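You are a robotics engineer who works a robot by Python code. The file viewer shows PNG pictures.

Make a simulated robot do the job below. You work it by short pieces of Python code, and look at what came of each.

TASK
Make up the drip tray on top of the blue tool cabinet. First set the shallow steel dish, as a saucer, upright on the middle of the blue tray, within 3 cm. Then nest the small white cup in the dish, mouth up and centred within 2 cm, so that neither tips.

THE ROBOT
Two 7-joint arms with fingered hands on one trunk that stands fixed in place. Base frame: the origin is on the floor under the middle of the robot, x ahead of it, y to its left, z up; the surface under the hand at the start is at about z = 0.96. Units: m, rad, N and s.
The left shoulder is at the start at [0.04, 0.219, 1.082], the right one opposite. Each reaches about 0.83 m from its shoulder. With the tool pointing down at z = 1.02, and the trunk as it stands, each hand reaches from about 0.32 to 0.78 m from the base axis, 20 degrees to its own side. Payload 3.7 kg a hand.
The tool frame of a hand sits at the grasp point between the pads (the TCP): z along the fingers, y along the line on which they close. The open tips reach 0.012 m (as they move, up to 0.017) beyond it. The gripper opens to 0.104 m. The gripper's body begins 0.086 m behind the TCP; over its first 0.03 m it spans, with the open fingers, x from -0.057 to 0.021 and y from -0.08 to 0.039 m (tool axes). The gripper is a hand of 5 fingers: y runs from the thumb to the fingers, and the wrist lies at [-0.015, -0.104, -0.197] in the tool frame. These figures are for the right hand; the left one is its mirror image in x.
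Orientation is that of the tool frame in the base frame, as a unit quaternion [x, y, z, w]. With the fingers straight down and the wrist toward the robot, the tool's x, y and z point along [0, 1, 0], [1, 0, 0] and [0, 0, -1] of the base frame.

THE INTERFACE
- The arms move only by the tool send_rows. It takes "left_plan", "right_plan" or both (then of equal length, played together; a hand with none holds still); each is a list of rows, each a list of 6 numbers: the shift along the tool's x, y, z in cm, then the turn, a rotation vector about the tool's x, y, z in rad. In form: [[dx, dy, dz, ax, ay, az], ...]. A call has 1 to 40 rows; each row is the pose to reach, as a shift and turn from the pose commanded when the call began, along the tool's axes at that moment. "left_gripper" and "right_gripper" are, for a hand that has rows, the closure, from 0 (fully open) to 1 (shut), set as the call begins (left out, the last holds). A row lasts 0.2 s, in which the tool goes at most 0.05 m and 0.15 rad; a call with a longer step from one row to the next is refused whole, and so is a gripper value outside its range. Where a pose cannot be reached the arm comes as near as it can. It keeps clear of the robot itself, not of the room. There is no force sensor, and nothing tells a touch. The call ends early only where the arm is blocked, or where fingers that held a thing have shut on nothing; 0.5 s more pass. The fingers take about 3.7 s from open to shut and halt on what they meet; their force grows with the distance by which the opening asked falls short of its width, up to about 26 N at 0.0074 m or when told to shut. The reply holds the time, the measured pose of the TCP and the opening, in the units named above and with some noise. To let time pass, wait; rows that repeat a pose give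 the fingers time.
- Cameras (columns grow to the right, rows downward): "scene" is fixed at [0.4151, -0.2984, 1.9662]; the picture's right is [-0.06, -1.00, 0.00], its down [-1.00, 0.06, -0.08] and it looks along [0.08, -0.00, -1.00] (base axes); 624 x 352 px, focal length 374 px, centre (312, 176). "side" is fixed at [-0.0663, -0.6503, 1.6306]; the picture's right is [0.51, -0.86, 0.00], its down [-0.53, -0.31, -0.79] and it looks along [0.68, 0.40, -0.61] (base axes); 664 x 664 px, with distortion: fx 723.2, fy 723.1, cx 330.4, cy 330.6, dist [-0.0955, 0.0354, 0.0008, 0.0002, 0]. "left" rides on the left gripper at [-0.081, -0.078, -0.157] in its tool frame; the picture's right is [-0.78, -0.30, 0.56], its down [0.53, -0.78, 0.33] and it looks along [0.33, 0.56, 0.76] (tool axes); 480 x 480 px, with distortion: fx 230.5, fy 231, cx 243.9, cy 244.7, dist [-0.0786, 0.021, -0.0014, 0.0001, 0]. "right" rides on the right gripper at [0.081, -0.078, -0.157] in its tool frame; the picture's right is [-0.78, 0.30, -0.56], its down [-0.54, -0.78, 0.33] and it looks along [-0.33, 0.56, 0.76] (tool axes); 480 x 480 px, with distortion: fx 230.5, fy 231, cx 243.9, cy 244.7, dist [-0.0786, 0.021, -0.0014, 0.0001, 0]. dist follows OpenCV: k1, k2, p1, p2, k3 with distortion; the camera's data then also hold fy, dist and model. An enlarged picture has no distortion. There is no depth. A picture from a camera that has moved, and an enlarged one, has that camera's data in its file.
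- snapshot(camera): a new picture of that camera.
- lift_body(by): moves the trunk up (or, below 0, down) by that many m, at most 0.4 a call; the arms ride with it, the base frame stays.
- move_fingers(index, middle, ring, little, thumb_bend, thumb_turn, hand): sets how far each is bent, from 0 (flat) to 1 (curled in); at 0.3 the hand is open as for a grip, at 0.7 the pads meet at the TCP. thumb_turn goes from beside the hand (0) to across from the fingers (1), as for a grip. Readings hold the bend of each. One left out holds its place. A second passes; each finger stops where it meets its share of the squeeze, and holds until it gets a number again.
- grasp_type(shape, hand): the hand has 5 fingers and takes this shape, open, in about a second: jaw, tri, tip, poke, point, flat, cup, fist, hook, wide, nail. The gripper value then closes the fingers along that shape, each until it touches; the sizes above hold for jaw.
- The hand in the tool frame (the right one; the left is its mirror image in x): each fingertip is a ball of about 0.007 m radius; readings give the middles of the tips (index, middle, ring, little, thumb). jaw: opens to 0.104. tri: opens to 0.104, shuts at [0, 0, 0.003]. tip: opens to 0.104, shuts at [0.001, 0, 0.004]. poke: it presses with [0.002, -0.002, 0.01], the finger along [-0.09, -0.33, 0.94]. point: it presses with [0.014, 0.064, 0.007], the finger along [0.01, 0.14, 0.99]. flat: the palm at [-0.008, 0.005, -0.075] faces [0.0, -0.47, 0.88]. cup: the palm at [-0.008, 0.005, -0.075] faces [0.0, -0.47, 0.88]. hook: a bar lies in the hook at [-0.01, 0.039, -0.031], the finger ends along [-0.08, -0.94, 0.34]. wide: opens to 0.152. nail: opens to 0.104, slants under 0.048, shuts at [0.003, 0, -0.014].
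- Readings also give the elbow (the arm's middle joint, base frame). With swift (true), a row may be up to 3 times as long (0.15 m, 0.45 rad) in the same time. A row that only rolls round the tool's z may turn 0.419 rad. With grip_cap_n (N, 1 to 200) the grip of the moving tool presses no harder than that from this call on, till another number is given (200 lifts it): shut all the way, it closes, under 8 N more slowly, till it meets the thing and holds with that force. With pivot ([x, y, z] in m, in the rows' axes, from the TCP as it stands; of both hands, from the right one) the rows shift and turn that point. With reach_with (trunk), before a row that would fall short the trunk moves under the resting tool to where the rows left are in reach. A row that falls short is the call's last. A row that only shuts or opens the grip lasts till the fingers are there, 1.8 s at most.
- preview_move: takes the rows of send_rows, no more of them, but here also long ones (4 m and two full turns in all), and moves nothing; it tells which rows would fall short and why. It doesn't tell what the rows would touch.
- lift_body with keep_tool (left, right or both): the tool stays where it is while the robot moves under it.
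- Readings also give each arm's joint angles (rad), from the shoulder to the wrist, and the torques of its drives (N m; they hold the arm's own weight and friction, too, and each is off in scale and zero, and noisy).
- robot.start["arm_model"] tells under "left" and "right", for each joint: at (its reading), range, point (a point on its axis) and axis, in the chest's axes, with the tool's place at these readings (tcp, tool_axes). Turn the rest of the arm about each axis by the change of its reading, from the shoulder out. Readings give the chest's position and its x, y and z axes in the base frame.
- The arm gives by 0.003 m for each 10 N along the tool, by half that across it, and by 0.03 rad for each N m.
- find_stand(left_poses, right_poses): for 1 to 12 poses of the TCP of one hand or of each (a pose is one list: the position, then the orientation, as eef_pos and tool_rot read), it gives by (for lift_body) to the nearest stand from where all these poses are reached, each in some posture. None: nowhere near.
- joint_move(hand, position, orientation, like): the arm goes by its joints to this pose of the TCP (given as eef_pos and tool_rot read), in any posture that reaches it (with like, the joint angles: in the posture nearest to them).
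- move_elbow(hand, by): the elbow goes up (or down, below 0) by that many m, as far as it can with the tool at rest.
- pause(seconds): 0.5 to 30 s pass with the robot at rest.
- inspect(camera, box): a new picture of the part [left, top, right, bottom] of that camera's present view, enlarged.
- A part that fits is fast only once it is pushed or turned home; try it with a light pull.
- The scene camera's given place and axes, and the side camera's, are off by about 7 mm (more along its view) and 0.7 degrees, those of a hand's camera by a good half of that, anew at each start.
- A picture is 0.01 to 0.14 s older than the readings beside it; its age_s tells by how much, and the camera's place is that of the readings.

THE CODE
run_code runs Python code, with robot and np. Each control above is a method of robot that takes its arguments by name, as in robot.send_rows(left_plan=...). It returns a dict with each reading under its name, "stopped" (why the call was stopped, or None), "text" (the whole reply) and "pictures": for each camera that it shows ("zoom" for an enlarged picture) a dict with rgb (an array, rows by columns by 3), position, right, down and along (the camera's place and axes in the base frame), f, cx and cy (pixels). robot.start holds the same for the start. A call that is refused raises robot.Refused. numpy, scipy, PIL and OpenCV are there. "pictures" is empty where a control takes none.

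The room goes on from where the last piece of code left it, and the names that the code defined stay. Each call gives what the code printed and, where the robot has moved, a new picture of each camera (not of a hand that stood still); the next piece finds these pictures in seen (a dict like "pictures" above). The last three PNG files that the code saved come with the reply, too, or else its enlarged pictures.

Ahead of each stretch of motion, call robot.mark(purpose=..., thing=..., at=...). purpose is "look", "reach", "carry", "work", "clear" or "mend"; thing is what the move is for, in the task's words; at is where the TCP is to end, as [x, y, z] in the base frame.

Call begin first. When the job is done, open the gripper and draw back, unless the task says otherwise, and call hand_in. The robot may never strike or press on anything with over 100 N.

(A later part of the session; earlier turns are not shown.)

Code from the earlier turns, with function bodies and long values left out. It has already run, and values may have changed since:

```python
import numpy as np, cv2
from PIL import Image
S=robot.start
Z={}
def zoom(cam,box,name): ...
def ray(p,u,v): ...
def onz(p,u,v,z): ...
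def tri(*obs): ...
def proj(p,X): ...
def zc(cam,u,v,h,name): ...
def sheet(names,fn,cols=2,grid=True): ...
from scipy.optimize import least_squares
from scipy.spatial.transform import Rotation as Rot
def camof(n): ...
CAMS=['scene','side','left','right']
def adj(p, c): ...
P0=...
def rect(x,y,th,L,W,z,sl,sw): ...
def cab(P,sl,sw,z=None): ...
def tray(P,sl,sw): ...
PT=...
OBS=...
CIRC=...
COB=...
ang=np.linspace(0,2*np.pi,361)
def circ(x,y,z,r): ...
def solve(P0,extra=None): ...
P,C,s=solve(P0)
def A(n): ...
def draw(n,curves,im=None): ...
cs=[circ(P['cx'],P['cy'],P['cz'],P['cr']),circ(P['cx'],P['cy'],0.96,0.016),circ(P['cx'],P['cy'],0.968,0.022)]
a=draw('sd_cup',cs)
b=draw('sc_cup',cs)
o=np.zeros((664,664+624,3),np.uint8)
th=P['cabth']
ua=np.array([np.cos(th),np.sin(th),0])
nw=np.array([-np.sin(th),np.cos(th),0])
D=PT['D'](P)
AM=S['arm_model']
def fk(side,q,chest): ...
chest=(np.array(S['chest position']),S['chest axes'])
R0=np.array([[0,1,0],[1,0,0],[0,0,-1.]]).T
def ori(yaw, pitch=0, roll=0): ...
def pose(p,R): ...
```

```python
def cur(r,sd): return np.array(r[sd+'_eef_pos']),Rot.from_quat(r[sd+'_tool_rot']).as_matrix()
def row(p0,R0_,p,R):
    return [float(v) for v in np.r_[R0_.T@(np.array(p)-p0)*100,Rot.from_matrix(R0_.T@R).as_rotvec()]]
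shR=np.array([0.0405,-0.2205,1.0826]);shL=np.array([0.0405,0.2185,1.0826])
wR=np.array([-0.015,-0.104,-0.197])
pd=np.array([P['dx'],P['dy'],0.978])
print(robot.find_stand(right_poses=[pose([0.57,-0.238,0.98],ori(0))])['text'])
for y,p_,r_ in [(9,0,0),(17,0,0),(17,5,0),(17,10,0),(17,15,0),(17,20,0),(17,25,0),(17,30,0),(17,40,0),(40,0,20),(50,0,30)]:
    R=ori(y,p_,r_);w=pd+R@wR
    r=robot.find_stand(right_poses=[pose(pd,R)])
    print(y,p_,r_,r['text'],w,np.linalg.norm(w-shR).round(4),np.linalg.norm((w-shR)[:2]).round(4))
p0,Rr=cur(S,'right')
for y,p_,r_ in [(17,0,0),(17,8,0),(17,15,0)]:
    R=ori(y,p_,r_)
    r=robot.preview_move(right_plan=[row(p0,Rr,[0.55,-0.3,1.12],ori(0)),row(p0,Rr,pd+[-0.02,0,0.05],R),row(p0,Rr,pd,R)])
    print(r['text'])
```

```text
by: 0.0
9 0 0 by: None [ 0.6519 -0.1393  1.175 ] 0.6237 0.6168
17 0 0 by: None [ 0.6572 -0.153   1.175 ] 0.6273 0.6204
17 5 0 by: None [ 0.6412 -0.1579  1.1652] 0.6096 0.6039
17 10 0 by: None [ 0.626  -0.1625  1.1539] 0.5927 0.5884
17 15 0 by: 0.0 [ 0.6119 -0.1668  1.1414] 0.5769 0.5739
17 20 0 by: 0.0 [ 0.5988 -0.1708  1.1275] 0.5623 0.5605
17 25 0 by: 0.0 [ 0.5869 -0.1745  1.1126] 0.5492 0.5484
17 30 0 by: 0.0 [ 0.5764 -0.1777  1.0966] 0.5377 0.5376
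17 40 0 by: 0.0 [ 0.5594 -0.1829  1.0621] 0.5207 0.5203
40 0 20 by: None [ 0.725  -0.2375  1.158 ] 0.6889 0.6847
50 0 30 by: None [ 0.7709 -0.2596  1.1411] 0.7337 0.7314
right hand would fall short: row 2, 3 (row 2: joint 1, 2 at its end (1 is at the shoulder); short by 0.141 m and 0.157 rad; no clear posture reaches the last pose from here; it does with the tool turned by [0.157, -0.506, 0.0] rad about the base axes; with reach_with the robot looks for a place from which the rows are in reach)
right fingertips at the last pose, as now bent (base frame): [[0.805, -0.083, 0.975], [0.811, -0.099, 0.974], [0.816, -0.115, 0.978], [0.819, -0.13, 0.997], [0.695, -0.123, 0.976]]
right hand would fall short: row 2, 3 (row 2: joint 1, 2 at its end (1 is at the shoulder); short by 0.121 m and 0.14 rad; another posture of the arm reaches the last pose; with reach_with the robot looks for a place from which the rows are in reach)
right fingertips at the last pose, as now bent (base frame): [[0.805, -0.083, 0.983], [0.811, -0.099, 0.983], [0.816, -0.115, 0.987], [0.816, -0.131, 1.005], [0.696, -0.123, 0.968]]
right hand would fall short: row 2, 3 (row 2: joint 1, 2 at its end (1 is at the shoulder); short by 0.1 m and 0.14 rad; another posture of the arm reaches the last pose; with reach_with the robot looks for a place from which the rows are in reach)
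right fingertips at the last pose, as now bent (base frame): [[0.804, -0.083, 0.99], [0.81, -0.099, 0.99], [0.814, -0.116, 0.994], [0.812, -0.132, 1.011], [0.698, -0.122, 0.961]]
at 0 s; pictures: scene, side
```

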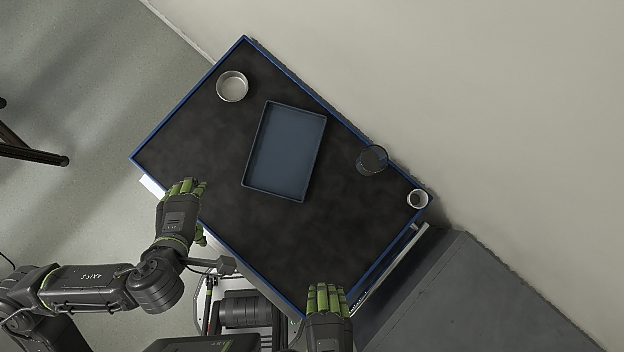

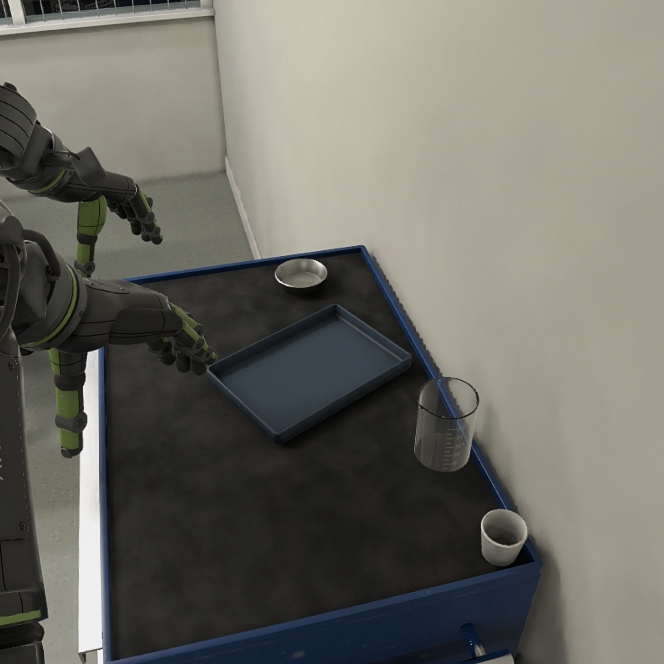

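```python
rng_=np.array(AM['right']['range'])
def swivel(pts):
    s,e,w=pts[1],pts[3],pts[5]
    a=(w-s)/np.linalg.norm(w-s);up=np.array([0,0,1.])-a*a[2];up/=np.linalg.norm(up);out=np.cross(a,up)
    return np.degrees(np.arctan2((e-s)@out,(e-s)@up))   # 0 elbow up, 90 elbow to the right
def ik(p,R,sw,q0,side='right'):
    def f(q):
        pp,RR,pts=fk(side,q,chest)
        return np.r_[(pp-p)*10,Rot.from_matrix(RR.T@R).as_rotvec(),0.2*np.radians((swivel(pts)-sw+180)%360-180)]
    s=least_squares(f,np.clip(q0,rng_[:,0]+1e-3,rng_[:,1]-1e-3),bounds=(rng_[:,0],rng_[:,1]))
    return s.x,np.linalg.norm(s.fun)
def wall(X): return (np.atleast_2d(X)-D)@nw+0.018
q0=np.array(S['right_joint angles'])
Rd=ori(-26,4,20);Rc=ori(-117,0,20)
pc=np.array([P['cx'],P['cy'],1.0]);pt=np.array([P['trx'],P['try_'],0.98])
rs=np.random.RandomState(0)
for nm,p,R in [('pre',np.array([0.62,-0.14,1.10]),Rd),('dish',pd,Rd),('tray',pt,Rd),('cup',pc,Rc)]:
    for sw in (30,60,90):
        sols=[]
        for k in range(14):
            q,e=ik(p,R,sw,q0 if k==0 else rs.uniform(rng_[:,0],rng_[:,1]))
            if e<1e-3 and not any(np.abs(q-s_).max()<0.05 for s_ in sols): sols.append(q)
        for q in sols: print(nm,sw,q.round(2),fk('right',q,chest)[2][3].round(3))
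```

```text
pre 60 [ 2.32  0.5  -2.11  1.46 -1.57  1.04 -1.62] [ 0.258 -0.355  1.27 ]
pre 60 [ 2.32  0.5  -2.11  1.46  1.58 -1.04  1.52] [ 0.258 -0.355  1.27 ]
pre 90 [ 1.94  0.58 -1.51  1.46  1.22 -1.4   1.45] [ 0.298 -0.375  1.184]
pre 90 [ 1.94  0.58 -1.51  1.46 -1.93  1.4  -1.69] [ 0.298 -0.375  1.184]
dish 60 [ 1.86  0.17 -2.08  0.76  1.59 -0.85  1.27] [ 0.345 -0.253  1.165]
dish 60 [ 1.86  0.17 -2.08  0.76 -1.56  0.85 -1.87] [ 0.345 -0.253  1.165]
dish 90 [ 1.68  0.21 -1.55  0.76  1.13 -1.04  1.22] [ 0.353 -0.265  1.118]
dish 90 [ 1.68  0.21 -1.55  0.76 -2.01  1.04 -1.92] [ 0.353 -0.265  1.118]
tray 60 [-0.78  2.33  0.73  1.86  1.25 -0.82  1.73] [ 0.212 -0.438  1.235]
tray 60 [ 2.36  0.81 -2.41  1.86  1.25 -0.82  1.73] [ 0.212 -0.438  1.235]
tray 60 [ 2.36  0.81 -2.41  1.86 -1.89  0.82 -1.41] [ 0.212 -0.438  1.235]
tray 60 [-0.78  2.33  0.73  1.86 -1.89  0.82 -1.41] [ 0.212 -0.438  1.235]
tray 90 [ 1.78  0.98 -1.61  1.86  1.07 -1.22  1.53] [ 0.229 -0.471  1.121]
tray 90 [ 1.78  0.98 -1.61  1.86 -2.08  1.22 -1.61] [ 0.229 -0.471  1.121]
cup 30 [-0.32  2.51 -0.2   1.7   1.73 -1.14  2.46] [ 0.139 -0.408  1.317]
cup 30 [-0.32  2.51 -0.2   1.7  -1.42  1.14 -0.68] [ 0.139 -0.408  1.317]
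cup 60 [-0.31  2.13  0.16  1.7   1.39 -1.55  2.46] [ 0.112 -0.485  1.24 ]
cup 60 [-0.31  2.13  0.16  1.7  -1.75  1.55 -0.68] [ 0.112 -0.485  1.24 ]
cup 90 [-0.86  1.81  1.04  1.7   1.04 -1.93  2.32] [ 0.117 -0.522  1.135]
cup 90 [-0.86  1.81  1.04  1.71 -2.1   1.93 -0.82] [ 0.117 -0.522  1.135]
cup 90 [ 2.28  1.33 -2.1   1.7   1.04 -1.93  2.32] [ 0.117 -0.522  1.135]
cup 90 [ 2.28  1.33 -2.1   1.7  -2.1   1.93 -0.82] [ 0.117 -0.522  1.135]
at 0 s; pictures: none, as the robot has not moved
```

```python
HP=np.array([[0.006,0.066,0.008],[-0.045,0.066,-0.015],[0,-0.066,0.008],[0.024,0.074,-0.04],[-0.058,0.07,-0.05],[0.10,-0.078,-0.157],[-0.058,0,-0.11]])
def check(qa,qb,n=11):
    pa=fk('right',qa,chest)[0];pb=fk('right',qb,chest)[0]
    for t in np.linspace(0,1,n):
        p,R,pts=fk('right',qa+(qb-qa)*t,chest);H=p+HP@R.T
        d=(pb-pa)/np.linalg.norm(pb-pa);dev=np.linalg.norm((p-pa)-d*((p-pa)@d))
        print(round(t,1),p.round(3),'dev',dev.round(3),'wall',wall(H).min().round(3),'zmin',H[:,2].min().round(3),'elb',pts[3].round(2),'wr',pts[5].round(2))
for ppre in ([0.66,-0.125,1.09],[0.5,-0.17,1.14]):
    qp,e=ik(np.array(ppre),Rd,75,np.array([2.1,0.5,-1.8,1.4,1.4,-1.2,1.5]));print(qp,e)
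    check(q0,qp)
for nm,R in [('B',ori(-110,0,20)),('B',ori(-117,0,20)),('C',ori(65,0,-20))]:
    for sw in (70,80,90,105):
        q,e=ik(pc,R,sw,np.array([2.28,1.33,-2.1,1.7,1.04,-1.7,2.0 if nm=='B' else 0]));print(nm,sw,q.round(2),round(e,3))
pl,Rl=cur(S,'left')
print(robot.preview_move(left_plan=[row(pl,Rl,[0.38,0.16,1.19],ori(0))])['text'])
```

```text
[ 2.0626  0.4509 -1.8028  1.2609  1.3851 -1.1843  1.4296] 1.077560559652418e-11
0.0 [ 0.207 -0.292  1.239] dev 0.0 wall 0.305 zmin 1.231 elb [-0.07 -0.46  1.26] wr [ 0.1  -0.31  1.44]
0.1 [ 0.241 -0.34   1.238] dev 0.056 wall 0.241 zmin 1.227 elb [-0.06 -0.5   1.2 ] wr [ 0.12 -0.4   1.42]
0.2 [ 0.285 -0.377  1.222] dev 0.106 wall 0.182 zmin 1.213 elb [-0.03 -0.52  1.16] wr [ 0.15 -0.47  1.38]
0.3 [ 0.34  -0.393  1.196] dev 0.142 wall 0.132 zmin 1.174 elb [ 0.02 -0.53  1.12] wr [ 0.21 -0.51  1.34]
0.4 [ 0.402 -0.385  1.165] dev 0.156 wall 0.097 zmin 1.132 elb [ 0.07 -0.53  1.09] wr [ 0.28 -0.51  1.3 ]
0.5 [ 0.463 -0.352  1.136] dev 0.148 wall 0.079 zmin 1.096 elb [ 0.12 -0.52  1.08] wr [ 0.35 -0.49  1.27]
0.6 [ 0.519 -0.301  1.111] dev 0.122 wall 0.077 zmin 1.068 elb [ 0.18 -0.5   1.08] wr [ 0.41 -0.44  1.25]
0.7 [ 0.564 -0.243  1.092] dev 0.086 wall 0.085 zmin 1.051 elb [ 0.23 -0.47  1.1 ] wr [ 0.46 -0.37  1.25]
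0.8 [ 0.6   -0.19   1.078] dev 0.053 wall 0.096 zmin 1.046 elb [ 0.27 -0.43  1.14] wr [ 0.5  -0.29  1.25]
0.9 [ 0.631 -0.149  1.075] dev 0.028 wall 0.104 zmin 1.058 elb [ 0.29 -0.39  1.17] wr [ 0.51 -0.21  1.25]
1.0 [ 0.66  -0.125  1.09 ] dev 0.0 wall 0.107 zmin 1.078 elb [ 0.3  -0.34  1.22] wr [ 0.52 -0.15  1.26]
[ 2.4339  0.7952 -1.879   1.8735  1.5278 -1.3494  1.6215] 2.8347429774217346e-15
0.0 [ 0.207 -0.292  1.239] dev 0.0 wall 0.305 zmin 1.231 elb [-0.07 -0.46  1.26] wr [ 0.1  -0.31  1.44]
0.1 [ 0.226 -0.332  1.228] dev 0.045 wall 0.259 zmin 1.218 elb [-0.07 -0.49  1.21] wr [ 0.11 -0.38  1.41]
0.2 [ 0.254 -0.357  1.21 ] dev 0.08 wall 0.219 zmin 1.202 elb [-0.05 -0.51  1.16] wr [ 0.13 -0.43  1.38]
0.3 [ 0.289 -0.363  1.19 ] dev 0.102 wall 0.188 zmin 1.175 elb [-0.02 -0.53  1.13] wr [ 0.16 -0.46  1.35]
0.4 [ 0.33  -0.351  1.172] dev 0.108 wall 0.169 zmin 1.148 elb [ 0.02 -0.53  1.1 ] wr [ 0.21 -0.46  1.32]
0.5 [ 0.37  -0.322  1.158] dev 0.097 wall 0.161 zmin 1.129 elb [ 0.07 -0.53  1.1 ] wr [ 0.25 -0.44  1.31]
0.6 [ 0.406 -0.282  1.149] dev 0.073 wall 0.164 zmin 1.119 elb [ 0.12 -0.53  1.11] wr [ 0.3 -0.4  1.3]
0.7 [ 0.435 -0.239  1.143] dev 0.045 wall 0.174 zmin 1.115 elb [ 0.16 -0.51  1.13] wr [ 0.33 -0.35  1.3 ]
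0.8 [ 0.459 -0.201  1.138] dev 0.021 wall 0.185 zmin 1.116 elb [ 0.18 -0.49  1.17] wr [ 0.35 -0.29  1.31]
0.9 [ 0.48  -0.176  1.136] dev 0.011 wall 0.191 zmin 1.125 elb [ 0.2  -0.46  1.21] wr [ 0.36 -0.24  1.31]
1.0 [ 0.5  -0.17  1.14] dev 0.0 wall 0.188 zmin 1.128 elb [ 0.2  -0.43  1.26] wr [ 0.36 -0.19  1.31]
B 70 [ 2.67  1.29 -2.57  1.75  1.12 -1.77  2.27] 0.046
B 80 [ 2.68  1.3  -2.57  1.75  1.11 -1.77  2.27] 0.012
B 90 [ 2.44  1.37 -2.26  1.75  1.03 -1.85  2.22] 0.0
B 105 [ 1.47  1.39 -1.13  1.75  0.84 -2.01  2.1 ] 0.004
B 70 [ 2.62  1.23 -2.57  1.7   1.18 -1.8   2.39] 0.031
B 80 [ 2.61  1.24 -2.54  1.7   1.17 -1.81  2.38] 0.0
B 90 [ 2.28  1.33 -2.1   1.7   1.04 -1.93  2.32] 0.0
B 105 [ 1.9   1.36 -1.64  1.71  0.94 -2.01  2.26] 0.028
C 70 [ 2.76  1.44 -2.57  1.15  2.24 -1.46 -1.58] 0.096
C 80 [ 2.78  1.45 -2.57  1.16  2.22 -1.45 -1.57] 0.063
C 90 [ 2.8   1.47 -2.57  1.18  2.19 -1.45 -1.55] 0.031
C 105 [ 2.26  1.51 -1.93  1.2   2.09 -1.49 -1.51] 0.0
every row is in reach
left fingertips at the last pose, as now bent (base frame): [[0.438, 0.155, 1.187], [0.439, 0.172, 1.186], [0.44, 0.189, 1.19], [0.437, 0.204, 1.209], [0.321, 0.161, 1.188]]
at 0 s; pictures: scene, side
```

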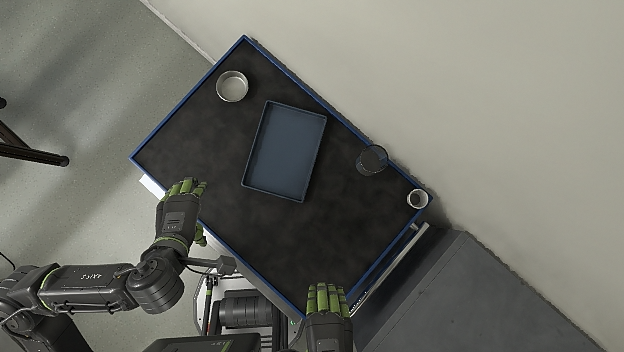

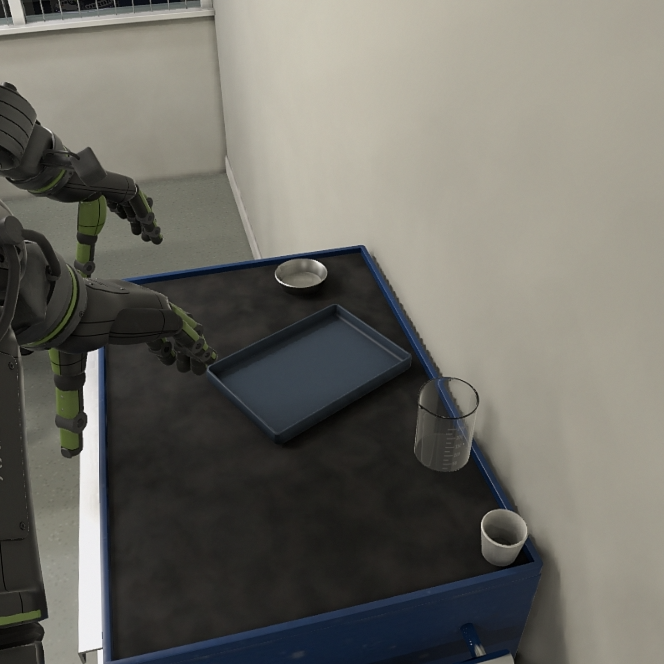

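```python
from scipy.spatial.transform import Slerp
from scipy.interpolate import PchipInterpolator
CMD={'left':cur(S,'left'),'right':cur(S,'right')}
def path(start,wps,v=0.035,w=0.11,nmin=2):
    ps=np.array([start[0]]+[np.array(a,float) for a,b in wps]);Rs=[start[1]]+[b for a,b in wps]
    rv=np.array([Rot.from_matrix(Rs[0].T@R).as_rotvec() for R in Rs])
    seg=np.maximum(np.linalg.norm(np.diff(ps,axis=0),axis=1)/v,np.linalg.norm(np.diff(rv,axis=0),axis=1)/w)+1e-6
    t=np.r_[0,np.cumsum(seg)];f=PchipInterpolator(t,np.c_[ps,rv])
    n=max(nmin,int(np.ceil(t[-1]*1.25)));u=np.arange(1,n+1)/n
    u=u-0.5*np.sin(2*np.pi*u)/(2*np.pi)*0.6-0.3*np.sin(4*np.pi*u)/(4*np.pi)*0.6
    X=f(np.clip(u,0,1)*t[-1])
    return [(x[:3],Rs[0]@Rot.from_rotvec(x[3:]).as_matrix()) for x in X]
def rows(sd,wps,**k): return [row(*CMD[sd],p,R) for p,R in path(CMD[sd],wps,**k)]
def show(r,sd='right'):
    print('t',r.get('t'),'stopped',r['stopped'])
    for k in ('eef_pos','tool_rot','width','bend','fingertips','joint angles','joint torques','elbow'): print(k,r[sd+'_'+k])
    p,R=cur(r,sd);print('chest',r['chest position'],'err',(p-CMD[sd][0]).round(4),Rot.from_matrix(CMD[sd][1].T@R).as_rotvec().round(4))
    print('tips',(p+np.array(r[sd+'_fingertips'])@R.T).round(4).tolist())
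def go(sd,wps,grip=None,cap=None,**k):
    global last
    a={sd+'_plan':rows(sd,wps,**k)}
    if grip is not None:a[sd+'_gripper']=grip
    if cap is not None:a['grip_cap_n']=cap
    last=robot.send_rows(**a);CMD[sd]=(np.array(wps[-1][0],float),wps[-1][1]);show(last,sd);return last
robot.mark(purpose='clear',thing='left hand out of the way to the shallow steel dish',at=[0.42,0.11,1.184])
r=go('left',[([0.42,0.11,1.184],ori(-30))])
print(r['text'])
if r['stopped'] is None:
    ppre=np.array([0.52,-0.17,1.13]);qp,e=ik(ppre,Rd,75,np.array([2.1,0.5,-1.8,1.4,1.4,-1.2,1.5]))
    robot.mark(purpose='reach',thing='shallow steel dish',at=ppre.tolist())
    last=robot.joint_move(hand='right',position=ppre.tolist(),orientation=pose(ppre,Rd)[3:],like=qp.tolist())
    CMD['right']=(ppre,Rd);show(last)
```

```text
t 1.9 stopped None
eef_pos [0.4188, 0.112, 1.1839]
tool_rot [0.867, 0.499, 0.0, 0.004]
width 0.1036
bend [0.3, 0.3, 0.3, 0.3, 0.3, 0.97]
fingertips [[-0.0062, 0.0578, 0.003], [0.0109, 0.059, 0.0034], [0.0276, 0.0601, -0.0001], [0.0431, 0.0574, -0.0197], [0.0002, -0.0588, 0.0021]]
joint angles [2.082, 0.693, -1.192, 1.745, 1.728, -1.635, 0.646]
joint torques [16.87, -1.08, 5.31, -1.49, -0.5, 0.96, 0.03]
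elbow [0.2626, 0.4093, 1.2116]
chest [0.0, -0.0012, 1.0808] err [-0.0012  0.002  -0.0001] [-0.0069 -0.004   0.0027]
tips [[0.4657, 0.0776, 1.1813], [0.4753, 0.0918, 1.1809], [0.4846, 0.1057, 1.1843], [0.49, 0.1206, 1.2038], [0.3681, 0.1417, 1.1814]]
t: 1.9
left_eef_pos: [0.4188, 0.112, 1.1839]
left_tool_rot: [0.867, 0.499, 0.0, 0.004]
left_width: 0.1036
left_shape: jaw
left_bend: [0.3, 0.3, 0.3, 0.3, 0.3, 0.97]
left_fingertips: [[-0.0062, 0.0578, 0.003], [0.0109, 0.059, 0.0034], [0.0276, 0.0601, -0.0001], [0.0431, 0.0574, -0.0197], [0.0002, -0.0588, 0.0021]]
left_joint angles: [2.082, 0.693, -1.192, 1.745, 1.728, -1.635, 0.646]
left_joint torques: [16.87, -1.08, 5.31, -1.49, -0.5, 0.96, 0.03]
left_elbow: [0.2626, 0.4093, 1.2116]
right_eef_pos: [0.2062, -0.2949, 1.2379]
right_tool_rot: [0.707, 0.707, 0.001, 0.0]
right_width: 0.1038
right_shape: jaw
right_bend: [0.3, 0.3, 0.3, 0.3, 0.3, 0.97]
right_fingertips: [[0.006, 0.0575, 0.0034], [-0.0116, 0.0585, 0.0037], [-0.0279, 0.0587, -0.0006], [-0.0425, 0.057, -0.0193], [0.0001, -0.0593, 0.0019]]
right_joint angles: [0.656, 2.238, 0.469, 1.972, 2.368, -1.663, 0.604]
right_joint torques: [-1.16, 6.89, 2.4, -5.14, -0.42, 0.63, 0.01]
right_elbow: [-0.0696, -0.4615, 1.2518]
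left joints allow a turn about the tool's z of: [1.745, -2.269]
trunk travel left (down, up): [-0.319, 0.152]
chest position: [0.0, -0.0012, 1.0808]
chest axes: [[1.0, 0.0, 0.0002], [0.0, 1.0, 0.0003], [-0.0002, -0.0003, 1.0]]
t 6.7 stopped None
eef_pos [0.5195, -0.1703, 1.1306]
tool_rot [0.833, 0.525, 0.164, -0.064]
width 0.1039
bend [0.3, 0.3, 0.3, 0.3, 0.3, 0.97]
fingertips [[0.006, 0.0575, 0.0034], [-0.0116, 0.0585, 0.0037], [-0.0279, 0.0587, -0.0006], [-0.0425, 0.057, -0.0193], [0.0001, -0.0593, 0.0019]]
joint angles [2.398, 0.77, -1.895, 1.826, 1.506, -1.316, 1.611]
joint torques [11.15, -3.17, 6.31, -3.77, -0.66, 0.34, -0.04]
elbow [0.2082, -0.427, 1.2536]
chest [0.0007, -0.0011, 1.0811] err [-0.0005 -0.0003  0.0006] [ 0.0027 -0.0014  0.005 ]
tips [[0.574, -0.1896, 1.1332], [0.568, -0.205, 1.127], [0.5609, -0.2201, 1.1255], [0.5498, -0.2371, 1.138], [0.4668, -0.1435, 1.125]]
at 7 s; pictures: scene, right, left, side
```

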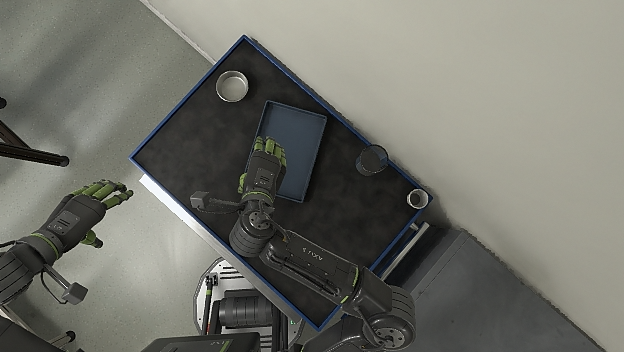

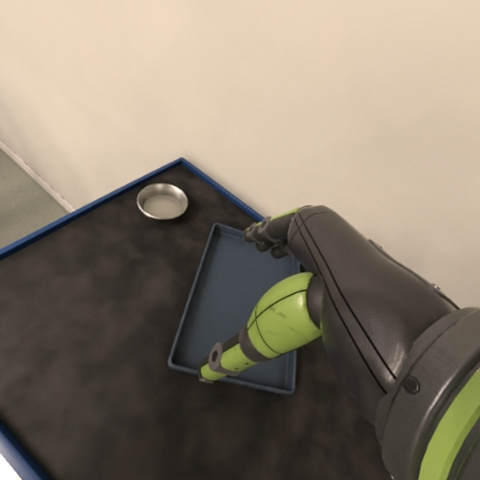

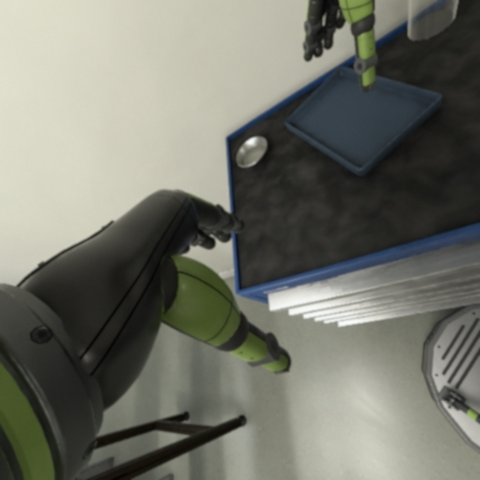

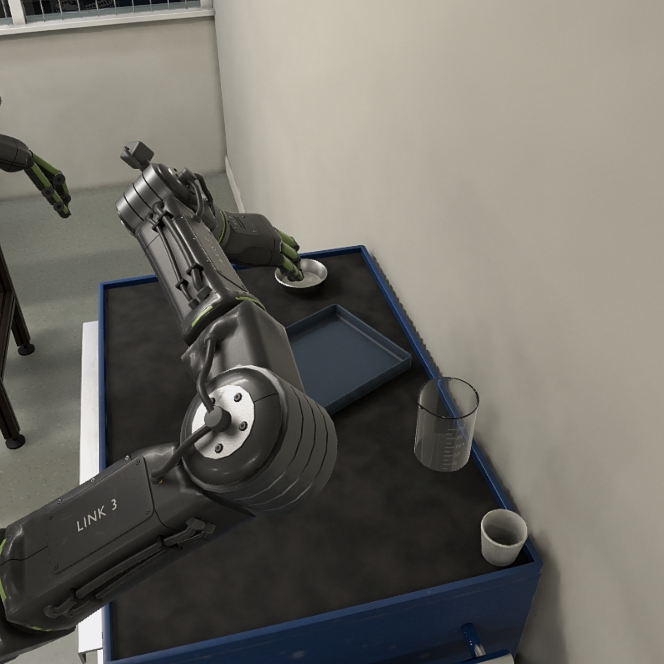

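```python
RD={1:last}
zc('right',168,188,42,'r_1_dish');zc('left',245,148,35,'l_1_dish');zc('left',364,118,85,'l_1_tray');zc('right',235,308,95,'r_1_tray')
sheet(['r_1_dish','l_1_dish','l_1_tray','r_1_tray'],'s1.png')
zc('left',342,50,50,'l_1_hand');zc('left',240,292,35,'l_1_B');zc('right',265,235,35,'r_1_fing');zc('right',215,362,35,'r_1_thumb')
def tipsw(r,sd='right'):
    p,R=cur(r,sd);return p+np.array(r[sd+'_fingertips'])@R.T
def drawtips(n,T):
    im=np.ascontiguousarray(Z[n]['rgb'].copy());a=A(n)
    for X in T:
        q=proj(a,X)[0];rr=0.007*a['f']/((X-a['position'])@a['along'])
        cv2.circle(im,(int(q[0]),int(q[1])),int(rr),(255,0,0),1)
    Z['o'+n]={'rgb':im};return 'o'+n
T=tipsw(last)
sheet([drawtips('l_1_hand',T),'l_1_B',drawtips('r_1_fing',T),drawtips('r_1_thumb',T)],'s2.png')
zc('side',285,255,55,'sd_1_hand');zc('scene',262,165,36,'sc_1_hand')
sheet([drawtips('sd_1_hand',T),drawtips('sc_1_hand',T)],'s3.png')
```

```text
at 7 s; pictures: s1.png, s2.png, s3.png
```

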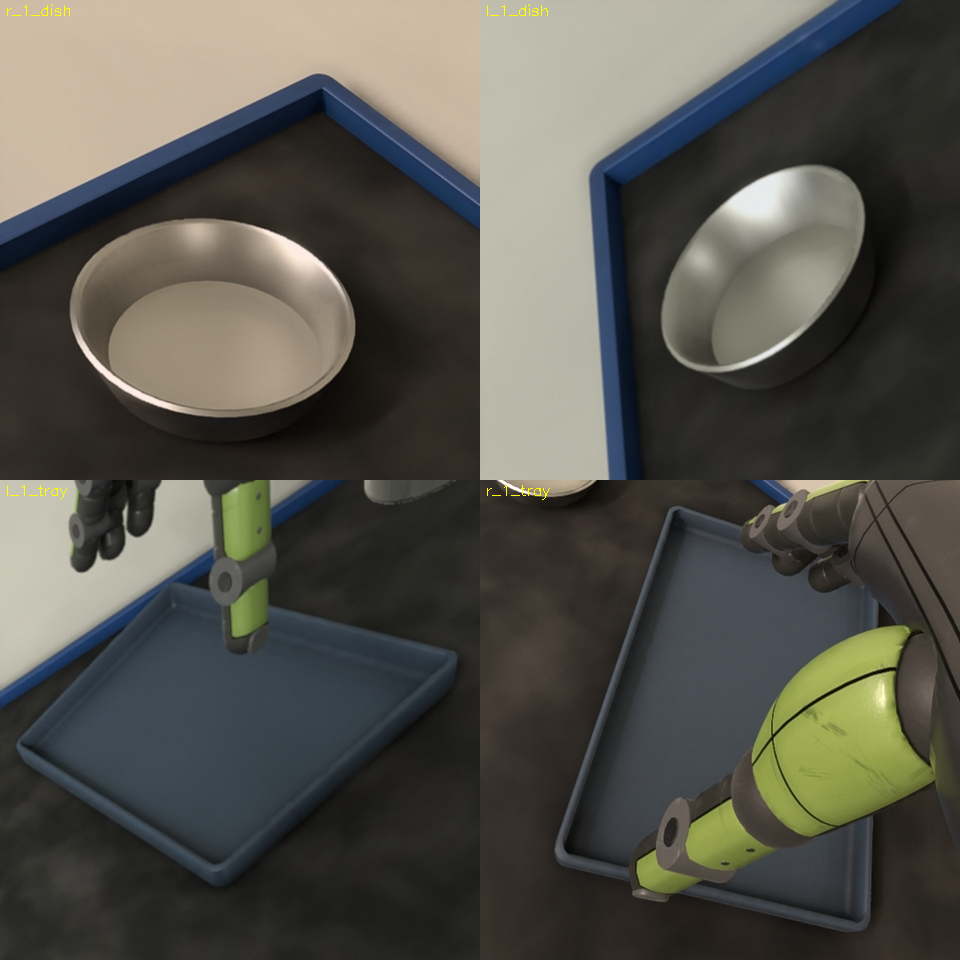

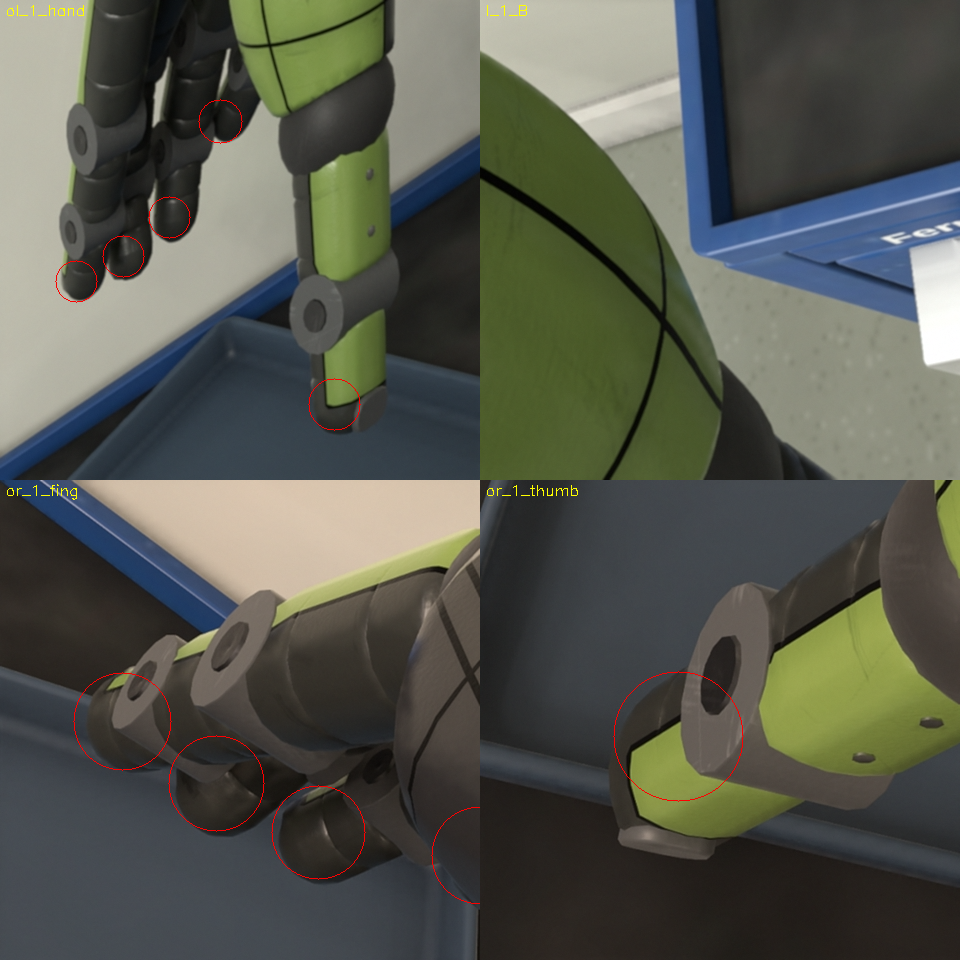

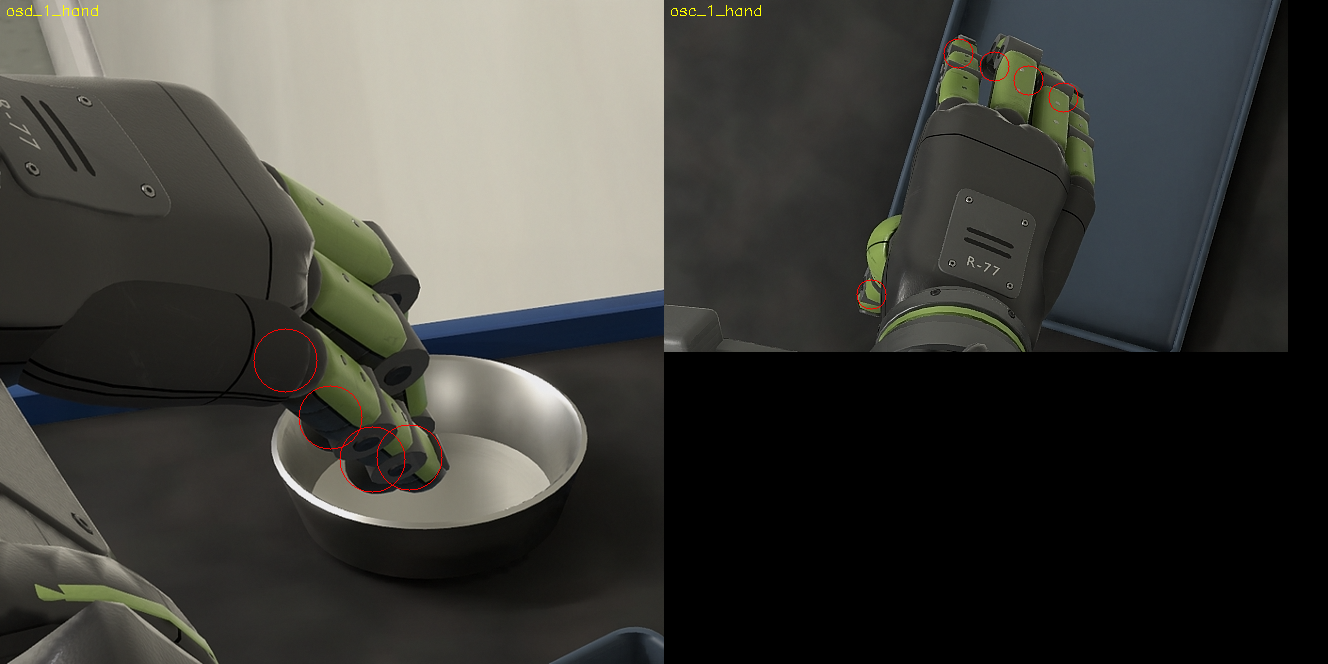

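```python
OBS+=[('A','r_1_dish',323,89,2),('Af','r_1_dish',322,113,2),('A','l_1_dish',606-480,175,2),('Af','l_1_dish',621-480,184,2),
('B','l_1_B',713-480,225,2),('t1','l_1_tray',19,748-480,3),('t2','l_1_tray',172,584-480,3),('t3','l_1_tray',455,656-480,3),('t4','l_1_tray',218,870-480,3),
('t1','r_1_tray',674-480,508-480,3),('t4','r_1_tray',558-480,855-480,3),('t3','r_1_tray',866-480,927-480,3)]
COB+=[('dish','r_1_dish',(70,218,356,418),1.5),('dish','l_1_dish',(661-480,165,865-480,373),1.5)]
T1=tipsw(RD[1])
TOB=[(T1[0],'l_1_hand',80,281,3),(T1[1],'l_1_hand',126,259,3),(T1[2],'l_1_hand',173,220,3),(T1[3],'l_1_hand',223,121,3),
(T1[0],'r_1_fing',134,724-480,7),(T1[1],'r_1_fing',221,788-480,7),(T1[2],'r_1_fing',323,837-480,7),
(T1[1],'sd_1_hand',375,463,5),(T1[0],'sd_1_hand',413,461,5)]
def poseof(n):
    a=n.split('_');return (a[0],int(a[1]) if a[1].isdigit() else 0)
def solve2(P0,verbose=True):
    global P,C,E
    keys=list(P0);pk=sorted({poseof(o[1]) for o in OBS+COB if o[1][0] in 'lr'})
    def un(x):
        m=len(keys)
        return dict(zip(keys,x[:m])),{c:x[m+6*i:m+6*i+6] for i,c in enumerate(CAMS)},{k:x[m+24+6*i:m+30+6*i] for i,k in enumerate(pk)}
    def res(x):
        P,C,E=un(x);r=[];cache={}
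        def a(n,own=False):
            if (n,own) not in cache: cache[n,own]=adj(Z[n],C[camof(n)]+(0 if own else E.get(poseof(n),0)))
            return cache[n,own]
        for k,n,u,v,s in OBS: r+=list((proj(a(n),PT[k](P))[0]-[u,v])/s)
        for X,n,u,v,s in TOB: r+=list((proj(a(n,n[0]=='r'),X)[0]-[u,v])/s)
        for k,n,bb,s in COB:
            q=proj(a(n),circ(*CIRC[k](P)));e=(np.r_[q.min(0),q.max(0)]-np.array(bb,float))/s;r+=list(e[np.isfinite(e)])
        for c in CAMS: r+=list(C[c]/((1 if c in('scene','side') else 0.55)*np.array([.004,.004,.008,.007,.007,.007])))
        for k in pk: r+=list(E[k]/np.array([.001]*3+[.003]*3))
        r.append((P['topz']-0.96)/0.005)
        return np.array(r)
    s=least_squares(res,np.r_[[P0[k] for k in keys],np.zeros(24+6*len(pk))],x_scale=0.01)
    P,C,E=un(s.x);sd=np.sqrt(np.diag(np.linalg.inv(s.jac.T@s.jac)))
    print('cost',2*s.cost,len(s.fun),'max',np.abs(s.fun).max())
    print(' | '.join(f"{k} {P[k]:.4f}+-{sd[i]:.4f}" for i,k in enumerate(keys)))
    if verbose: print(C);print(E)
def A(n): return adj(Z[n],C[camof(n)]+E.get(poseof(n),0))
solve2(P)
pg=np.array([P['dx'],P['dy'],P['dz']-0.006])
r=robot.preview_move(right_plan=rows('right',[(pg+[-0.008,0,0.045],Rd),(pg,Rd)]));print(r['text'])
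```

```text
cost 434.9381310306181 193 max 10.46040372845539
cabx 0.4922+-0.0009 | caby -0.2095+-0.0008 | cabth 0.7910+-0.0021 | cabL 0.6562+-0.0023 | cabW 0.4384+-0.0016 | cabz 0.9860+-0.0013 | topz 0.9755+-0.0014 | trx 0.5628+-0.0010 | try_ -0.2246+-0.0008 | trth -0.3369+-0.0036 | trL 0.2306+-0.0013 | trW 0.1619+-0.0010 | trz 0.9946+-0.0012 | dx 0.7407+-0.0013 | dy -0.0958+-0.0008 | dz 1.0004+-0.0011 | dr 0.0426+-0.0002 | cx 0.4177+-0.0012 | cy -0.5579+-0.0014 | cz 1.0182+-0.0013 | cr 0.0248+-0.0002 | bx 0.5192+-0.0013 | by -0.4436+-0.0012 | bz 1.0701+-0.0017 | br 0.0354+-0.0005
{'scene': array([-0.0095,  0.0069,  0.004 ,  0.0039, -0.0004, -0.0017]), 'side': array([-0.0118, -0.0111, -0.012 , -0.0049, -0.0047,  0.0027]), 'left': array([-0.0039,  0.0085, -0.0038, -0.0048, -0.0124, -0.0005]), 'right': array([ 0.0028, -0.0013, -0.0099,  0.007 , -0.0005, -0.001 ])}
{('l', 0): array([-0.0021,  0.0009,  0.0009, -0.0031, -0.0064, -0.0013]), ('l', 1): array([ 0.0013,  0.0009, -0.0011,  0.0002, -0.0011,  0.001 ]), ('r', 0): array([-0.0002, -0.0014,  0.0006,  0.0052, -0.    , -0.001 ]), ('r', 1): array([-0.0015,  0.0005, -0.001 ,  0.0005, -0.0053,  0.0004])}
every row is in reach
right fingertips at the last pose, as now bent (base frame): [[0.796, -0.115, 0.998], [0.79, -0.13, 0.991], [0.783, -0.145, 0.989], [0.771, -0.163, 1.002], [0.688, -0.069, 0.988]]
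at 7 s; pictures: scene, side
```

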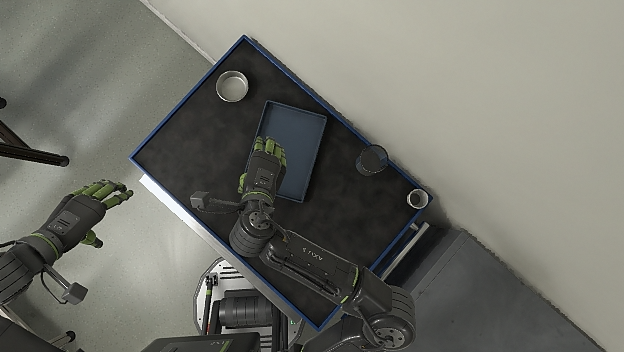

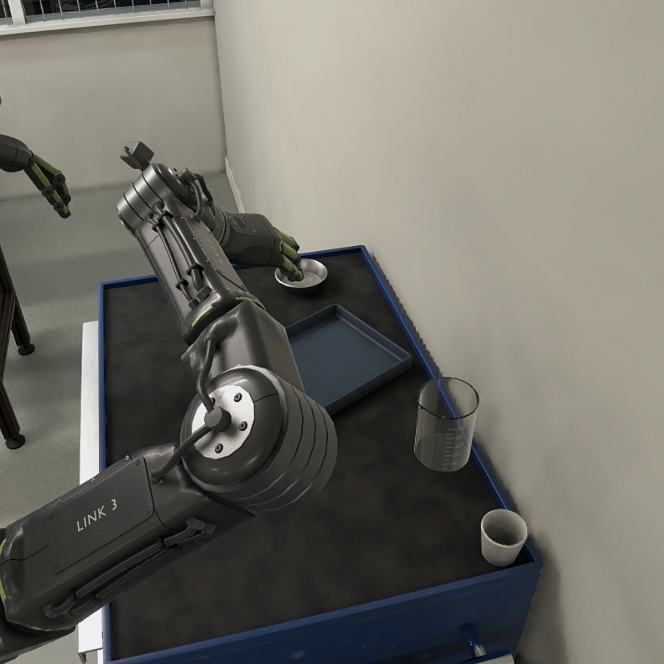

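```python
def report():
    for k,n,u,v,s_ in OBS:
        e=(proj(A(n),PT[k](P))[0]-[u,v])/s_
        if np.abs(e).max()>1.5: print(k,n,e.round(1))
    for X,n,u,v,s_ in TOB: print('tip',n,((proj(A(n),X)[0]-[u,v])/s_).round(1))
    for k,n,bb,s_ in COB:
        q=proj(A(n),circ(*CIRC[k](P)));print(k,n,((np.r_[q.min(0),q.max(0)]-np.array(bb,float))/s_).round(1))
report()
for n in ['r_1_dish','r_1_tray','r_1_fing','l_1_dish','l_1_tray','l_1_hand','l_1_B']: print(n,{a:b for a,b in Z[n].items() if a!='rgb'})
```

```text
Af sc_A [-0.4 -1.7]
B sc_B [ 2.4 -0.3]
t2 sd_tray [0.3 1.5]
t4 sd_tray [-0.2  1.5]
Af l_1_dish [-0.3  2.7]
B l_1_B [0.1 1.7]
t3 l_1_tray [ 0.4 -1.6]
tip l_1_hand [1.6 1. ]
tip l_1_hand [1.4 0.2]
tip l_1_hand [0.5 0.3]
tip l_1_hand [0.3 2. ]
tip r_1_fing [3.5 0.5]
tip r_1_fing [ 3.7 -0.2]
tip r_1_fing [ 2.9 -0.6]
tip sd_1_hand [6.3 1.7]
tip sd_1_hand [-10.5  -9.4]
dish sc_dish [-0.6 -0.2 -0.3  0.5]
dish sd_dish [0.9 0.6 0.5 0.9]
dish l_dish [ 0.4 -0.2 -1.5  1. ]
dish r_tray [-0.3  0.5 -0.  -1.9]
cup sc_cup [ 0.2 -0.2 -0.4  0.4]
cup sd_cup [ 0.3 -0.3 -0.2  0.2]
beak sc_beak [-0.6 -0.1 -0.1  0.6]
beak sd_beak [ 0.6  0.4  0.2 -0.5]
dish r_1_dish [-1.   0.6 -0.1  0.4]
dish l_1_dish [ 0.1 -1.9 -0.8 -1. ]
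r_1_dish {'position': array([ 0.4495, -0.1101,  1.3008]), 'right': array([-0.1557, -0.9478,  0.2782]), 'down': array([-0.8382, -0.0223, -0.5449]), 'along': array([ 0.5226, -0.3181, -0.791 ]), 'f': 1261.4, 'cx': 665.9, 'cy': 557.9, 'age_s': 0.035}
r_1_tray {'position': array([ 0.4495, -0.1101,  1.3008]), 'right': array([-0.1557, -0.9478,  0.2782]), 'down': array([-0.8382, -0.0223, -0.5449]), 'along': array([ 0.5226, -0.3181, -0.791 ]), 'f': 554.9, 'cx': 263.0, 'cy': 78.4, 'age_s': 0.035}
r_1_fing {'position': array([ 0.4495, -0.1101,  1.3008]), 'right': array([-0.1557, -0.9478,  0.2782]), 'down': array([-0.8382, -0.0223, -0.5449]), 'along': array([ 0.5226, -0.3181, -0.791 ]), 'f': 1572.5, 'cx': 94.7, 'cy': 306.3, 'age_s': 0.035}
l_1_dish {'position': array([0.313 , 0.0813, 1.3396]), 'right': array([-0.6436, -0.5267, -0.5553]), 'down': array([-0.4035,  0.85  , -0.3385]), 'along': array([ 0.6503,  0.0062, -0.7596]), 'f': 1522.6, 'cx': 232.6, 'cy': 888.5, 'age_s': 0.028}
l_1_tray {'position': array([0.313 , 0.0813, 1.3396]), 'right': array([-0.6436, -0.5267, -0.5553]), 'down': array([-0.4035,  0.85  , -0.3385]), 'along': array([ 0.6503,  0.0062, -0.7596]), 'f': 596.7, 'cx': -91.3, 'cy': 587.3, 'age_s': 0.028}
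l_1_hand {'position': array([0.313 , 0.0813, 1.3396]), 'right': array([-0.6436, -0.5267, -0.5553]), 'down': array([-0.4035,  0.85  , -0.3385]), 'along': array([ 0.6503,  0.0062, -0.7596]), 'f': 977.4, 'cx': -202.7, 'cy': 1110.4, 'age_s': 0.028}
l_1_B {'position': array([0.313 , 0.0813, 1.3396]), 'right': array([-0.6436, -0.5267, -0.5553]), 'down': array([-0.4035,  0.85  , -0.3385]), 'along': array([ 0.6503,  0.0062, -0.7596]), 'f': 1558.7, 'cx': 266.5, 'cy': -83.3, 'age_s': 0.028}
at 7 s; pictures: none, as the robot has not moved
```

```python
TOB=TOB[:-2]+[(T1[2],'sd_1_hand',375,463,5),(T1[3],'sd_1_hand',413,461,5)]
solve2(P);report()
pg=np.array([P['dx'],P['dy'],P['dz']-0.006])
r=robot.preview_move(right_plan=rows('right',[(pg+[-0.008,0,0.045],Rd),(pg,Rd)]));print(r['text'])
r=robot.preview_move(right_plan=rows('right',[(pg+[-0.008,0,0.045],ori(-27,2,20)),(pg,ori(-27,2,20))]));print(r['text'])
r=robot.preview_move(right_plan=rows('right',[(pg+[-0.008,0,0.045],ori(-28,0,20)),(pg,ori(-28,0,20))]));print(r['text'])
```

```text
cost 57.552393115533576 193 max 2.3912157743183116
cabx 0.5001+-0.0009 | caby -0.2204+-0.0008 | cabth 0.7847+-0.0021 | cabL 0.6620+-0.0024 | cabW 0.4425+-0.0016 | cabz 0.9713+-0.0014 | topz 0.9609+-0.0014 | trx 0.5702+-0.0010 | try_ -0.2366+-0.0008 | trth -0.3417+-0.0036 | trL 0.2326+-0.0013 | trW 0.1637+-0.0010 | trz 0.9829+-0.0012 | dx 0.7516+-0.0013 | dy -0.1073+-0.0009 | dz 0.9862+-0.0011 | dr 0.0430+-0.0002 | cx 0.4224+-0.0012 | cy -0.5716+-0.0014 | cz 1.0039+-0.0014 | cr 0.0250+-0.0002 | bx 0.5258+-0.0013 | by -0.4571+-0.0012 | bz 1.0555+-0.0017 | br 0.0357+-0.0005
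{'scene': array([-0.0019,  0.0025,  0.0097,  0.0062,  0.0033,  0.0048]), 'side': array([ 0.0001,  0.0027, -0.0088, -0.0019, -0.0015,  0.0066]), 'left': array([-0.0017,  0.0021,  0.005 , -0.0043, -0.0016, -0.0002]), 'right': array([ 0.0038, -0.0019,  0.0023,  0.0033,  0.0032, -0.0004])}
{('l', 0): array([-0.0002,  0.0005,  0.0002, -0.0015, -0.0001,  0.0002]), ('l', 1): array([-0.0002, -0.    ,  0.    , -0.0011, -0.0009, -0.0003]), ('r', 0): array([ 0.0006, -0.0001, -0.0001,  0.0006,  0.0007, -0.0001]), ('r', 1): array([ 0.0003, -0.0001,  0.0003,  0.001 ,  0.0014,  0.    ])}
B sc_B [ 1.9 -0.3]
Bf r_B [-1.6 -0.3]
Af l_1_dish [-0.2  2.4]
tip l_1_hand [0.1 0.5]
tip l_1_hand [ 0.3 -0.3]
tip l_1_hand [-0.2 -0.5]
tip l_1_hand [0.2 0.4]
tip r_1_fing [-1.3  0.4]
tip r_1_fing [-0.3  0.2]
tip r_1_fing [-0.3  0.2]
tip sd_1_hand [ 0.2 -0.2]
tip sd_1_hand [ 0.  -0.2]
dish sc_dish [-0.4 -0.4  0.2  0.3]
dish sd_dish [ 0.  -0.1  0.3 -0.1]
dish l_dish [ 0.3  0.1 -0.4  0.3]
dish r_tray [-0.   0.6  0.2 -1.2]
cup sc_cup [ 0.5 -0.1 -0.6  0.1]
cup sd_cup [-0.  -0.3  0.   0.3]
beak sc_beak [-0.4 -0.1 -0.   0.5]
beak sd_beak [ 0.3  0.5  0.2 -0.5]
dish r_1_dish [-0.2  0.4 -0.   0.1]
dish l_1_dish [ 0.5 -0.2 -0.1 -0.3]
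every row is in reach
right fingertips at the last pose, as now bent (base frame): [[0.807, -0.127, 0.983], [0.801, -0.141, 0.977], [0.794, -0.157, 0.975], [0.782, -0.174, 0.987], [0.699, -0.081, 0.974]]
every row is in reach
right fingertips at the last pose, as now bent (base frame): [[0.806, -0.128, 0.981], [0.8, -0.142, 0.975], [0.792, -0.158, 0.973], [0.781, -0.175, 0.985], [0.699, -0.08, 0.976]]
every row is in reach
right fingertips at the last pose, as now bent (base frame): [[0.806, -0.129, 0.979], [0.799, -0.143, 0.973], [0.791, -0.158, 0.971], [0.78, -0.176, 0.983], [0.7, -0.079, 0.978]]
at 7 s; pictures: scene, side
```

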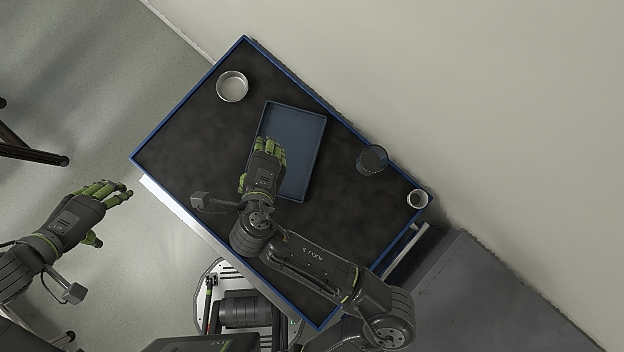

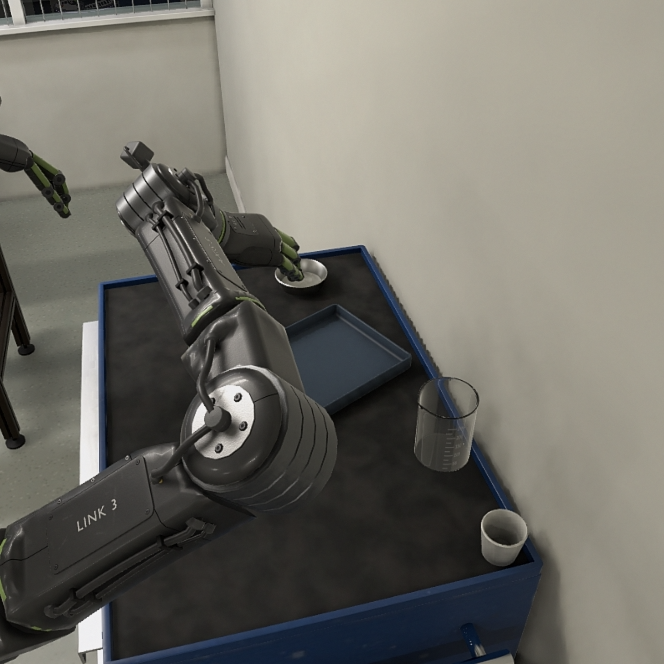

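```python
Rd=ori(-27,2,20)
pg=np.array([P['dx'],P['dy'],0.980])
robot.mark(purpose='reach',thing='shallow steel dish',at=pg.tolist())
last=robot.grasp_type(shape='tri',hand='right');show(last)
go('right',[(pg+[-0.03,-0.008,0.058],Rd),(pg+[0,0,0.032],Rd)])
RD[2]=last
```

```text
t 7.6 stopped None
eef_pos [0.5195, -0.1703, 1.1305]
tool_rot [0.833, 0.525, 0.164, -0.065]
width 0.1021
bend [0.31, 0.3, 0.92, 0.93, 0.3, 0.97]
fingertips [[0.0089, 0.0572, 0.003], [-0.0101, 0.0593, 0.0044], [-0.0251, -0.0078, -0.0504], [-0.0377, -0.0093, -0.056], [0.0001, -0.0593, 0.0019]]
joint angles [2.398, 0.77, -1.895, 1.826, 1.506, -1.316, 1.609]
joint torques [10.98, -4.07, 6.09, -4.21, -0.72, 0.38, -0.05]
elbow [0.2082, -0.427, 1.2536]
chest [0.0007, -0.0011, 1.081] err [-0.0005 -0.0003  0.0005] [ 0.0043 -0.0003  0.0053]
tips [[0.5749, -0.1871, 1.1344], [0.5695, -0.2038, 1.1267], [0.4923, -0.2024, 1.1687], [0.4848, -0.214, 1.1696], [0.4668, -0.1436, 1.125]]
t 10.4 stopped None
eef_pos [0.7515, -0.1081, 1.012]
tool_rot [0.839, 0.515, 0.157, -0.077]
width 0.1021
bend [0.31, 0.3, 0.95, 0.96, 0.3, 0.97]
fingertips [[0.0089, 0.0572, 0.003], [-0.0101, 0.0593, 0.0044], [-0.0246, -0.0066, -0.0548], [-0.0357, -0.0081, -0.0625], [-0.0003, -0.0603, 0.0023]]
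joint angles [1.859, 0.147, -1.895, 0.654, 1.532, -0.995, 1.178]
joint torques [17.94, -0.34, 4.18, -2.9, -0.29, 0.71, -0.06]
elbow [0.3436, -0.2464, 1.1658]
chest [0.003, -0.0, 1.0807] err [-0.0001 -0.0008  0.    ] [0.0008 0.0009 0.0048]
tips [[0.8066, -0.1259, 1.0141], [0.8008, -0.1424, 1.0063], [0.7252, -0.1417, 1.0548], [0.7178, -0.1526, 1.0582], [0.6982, -0.0801, 1.0078]]
at 10 s; pictures: scene, right, side
```

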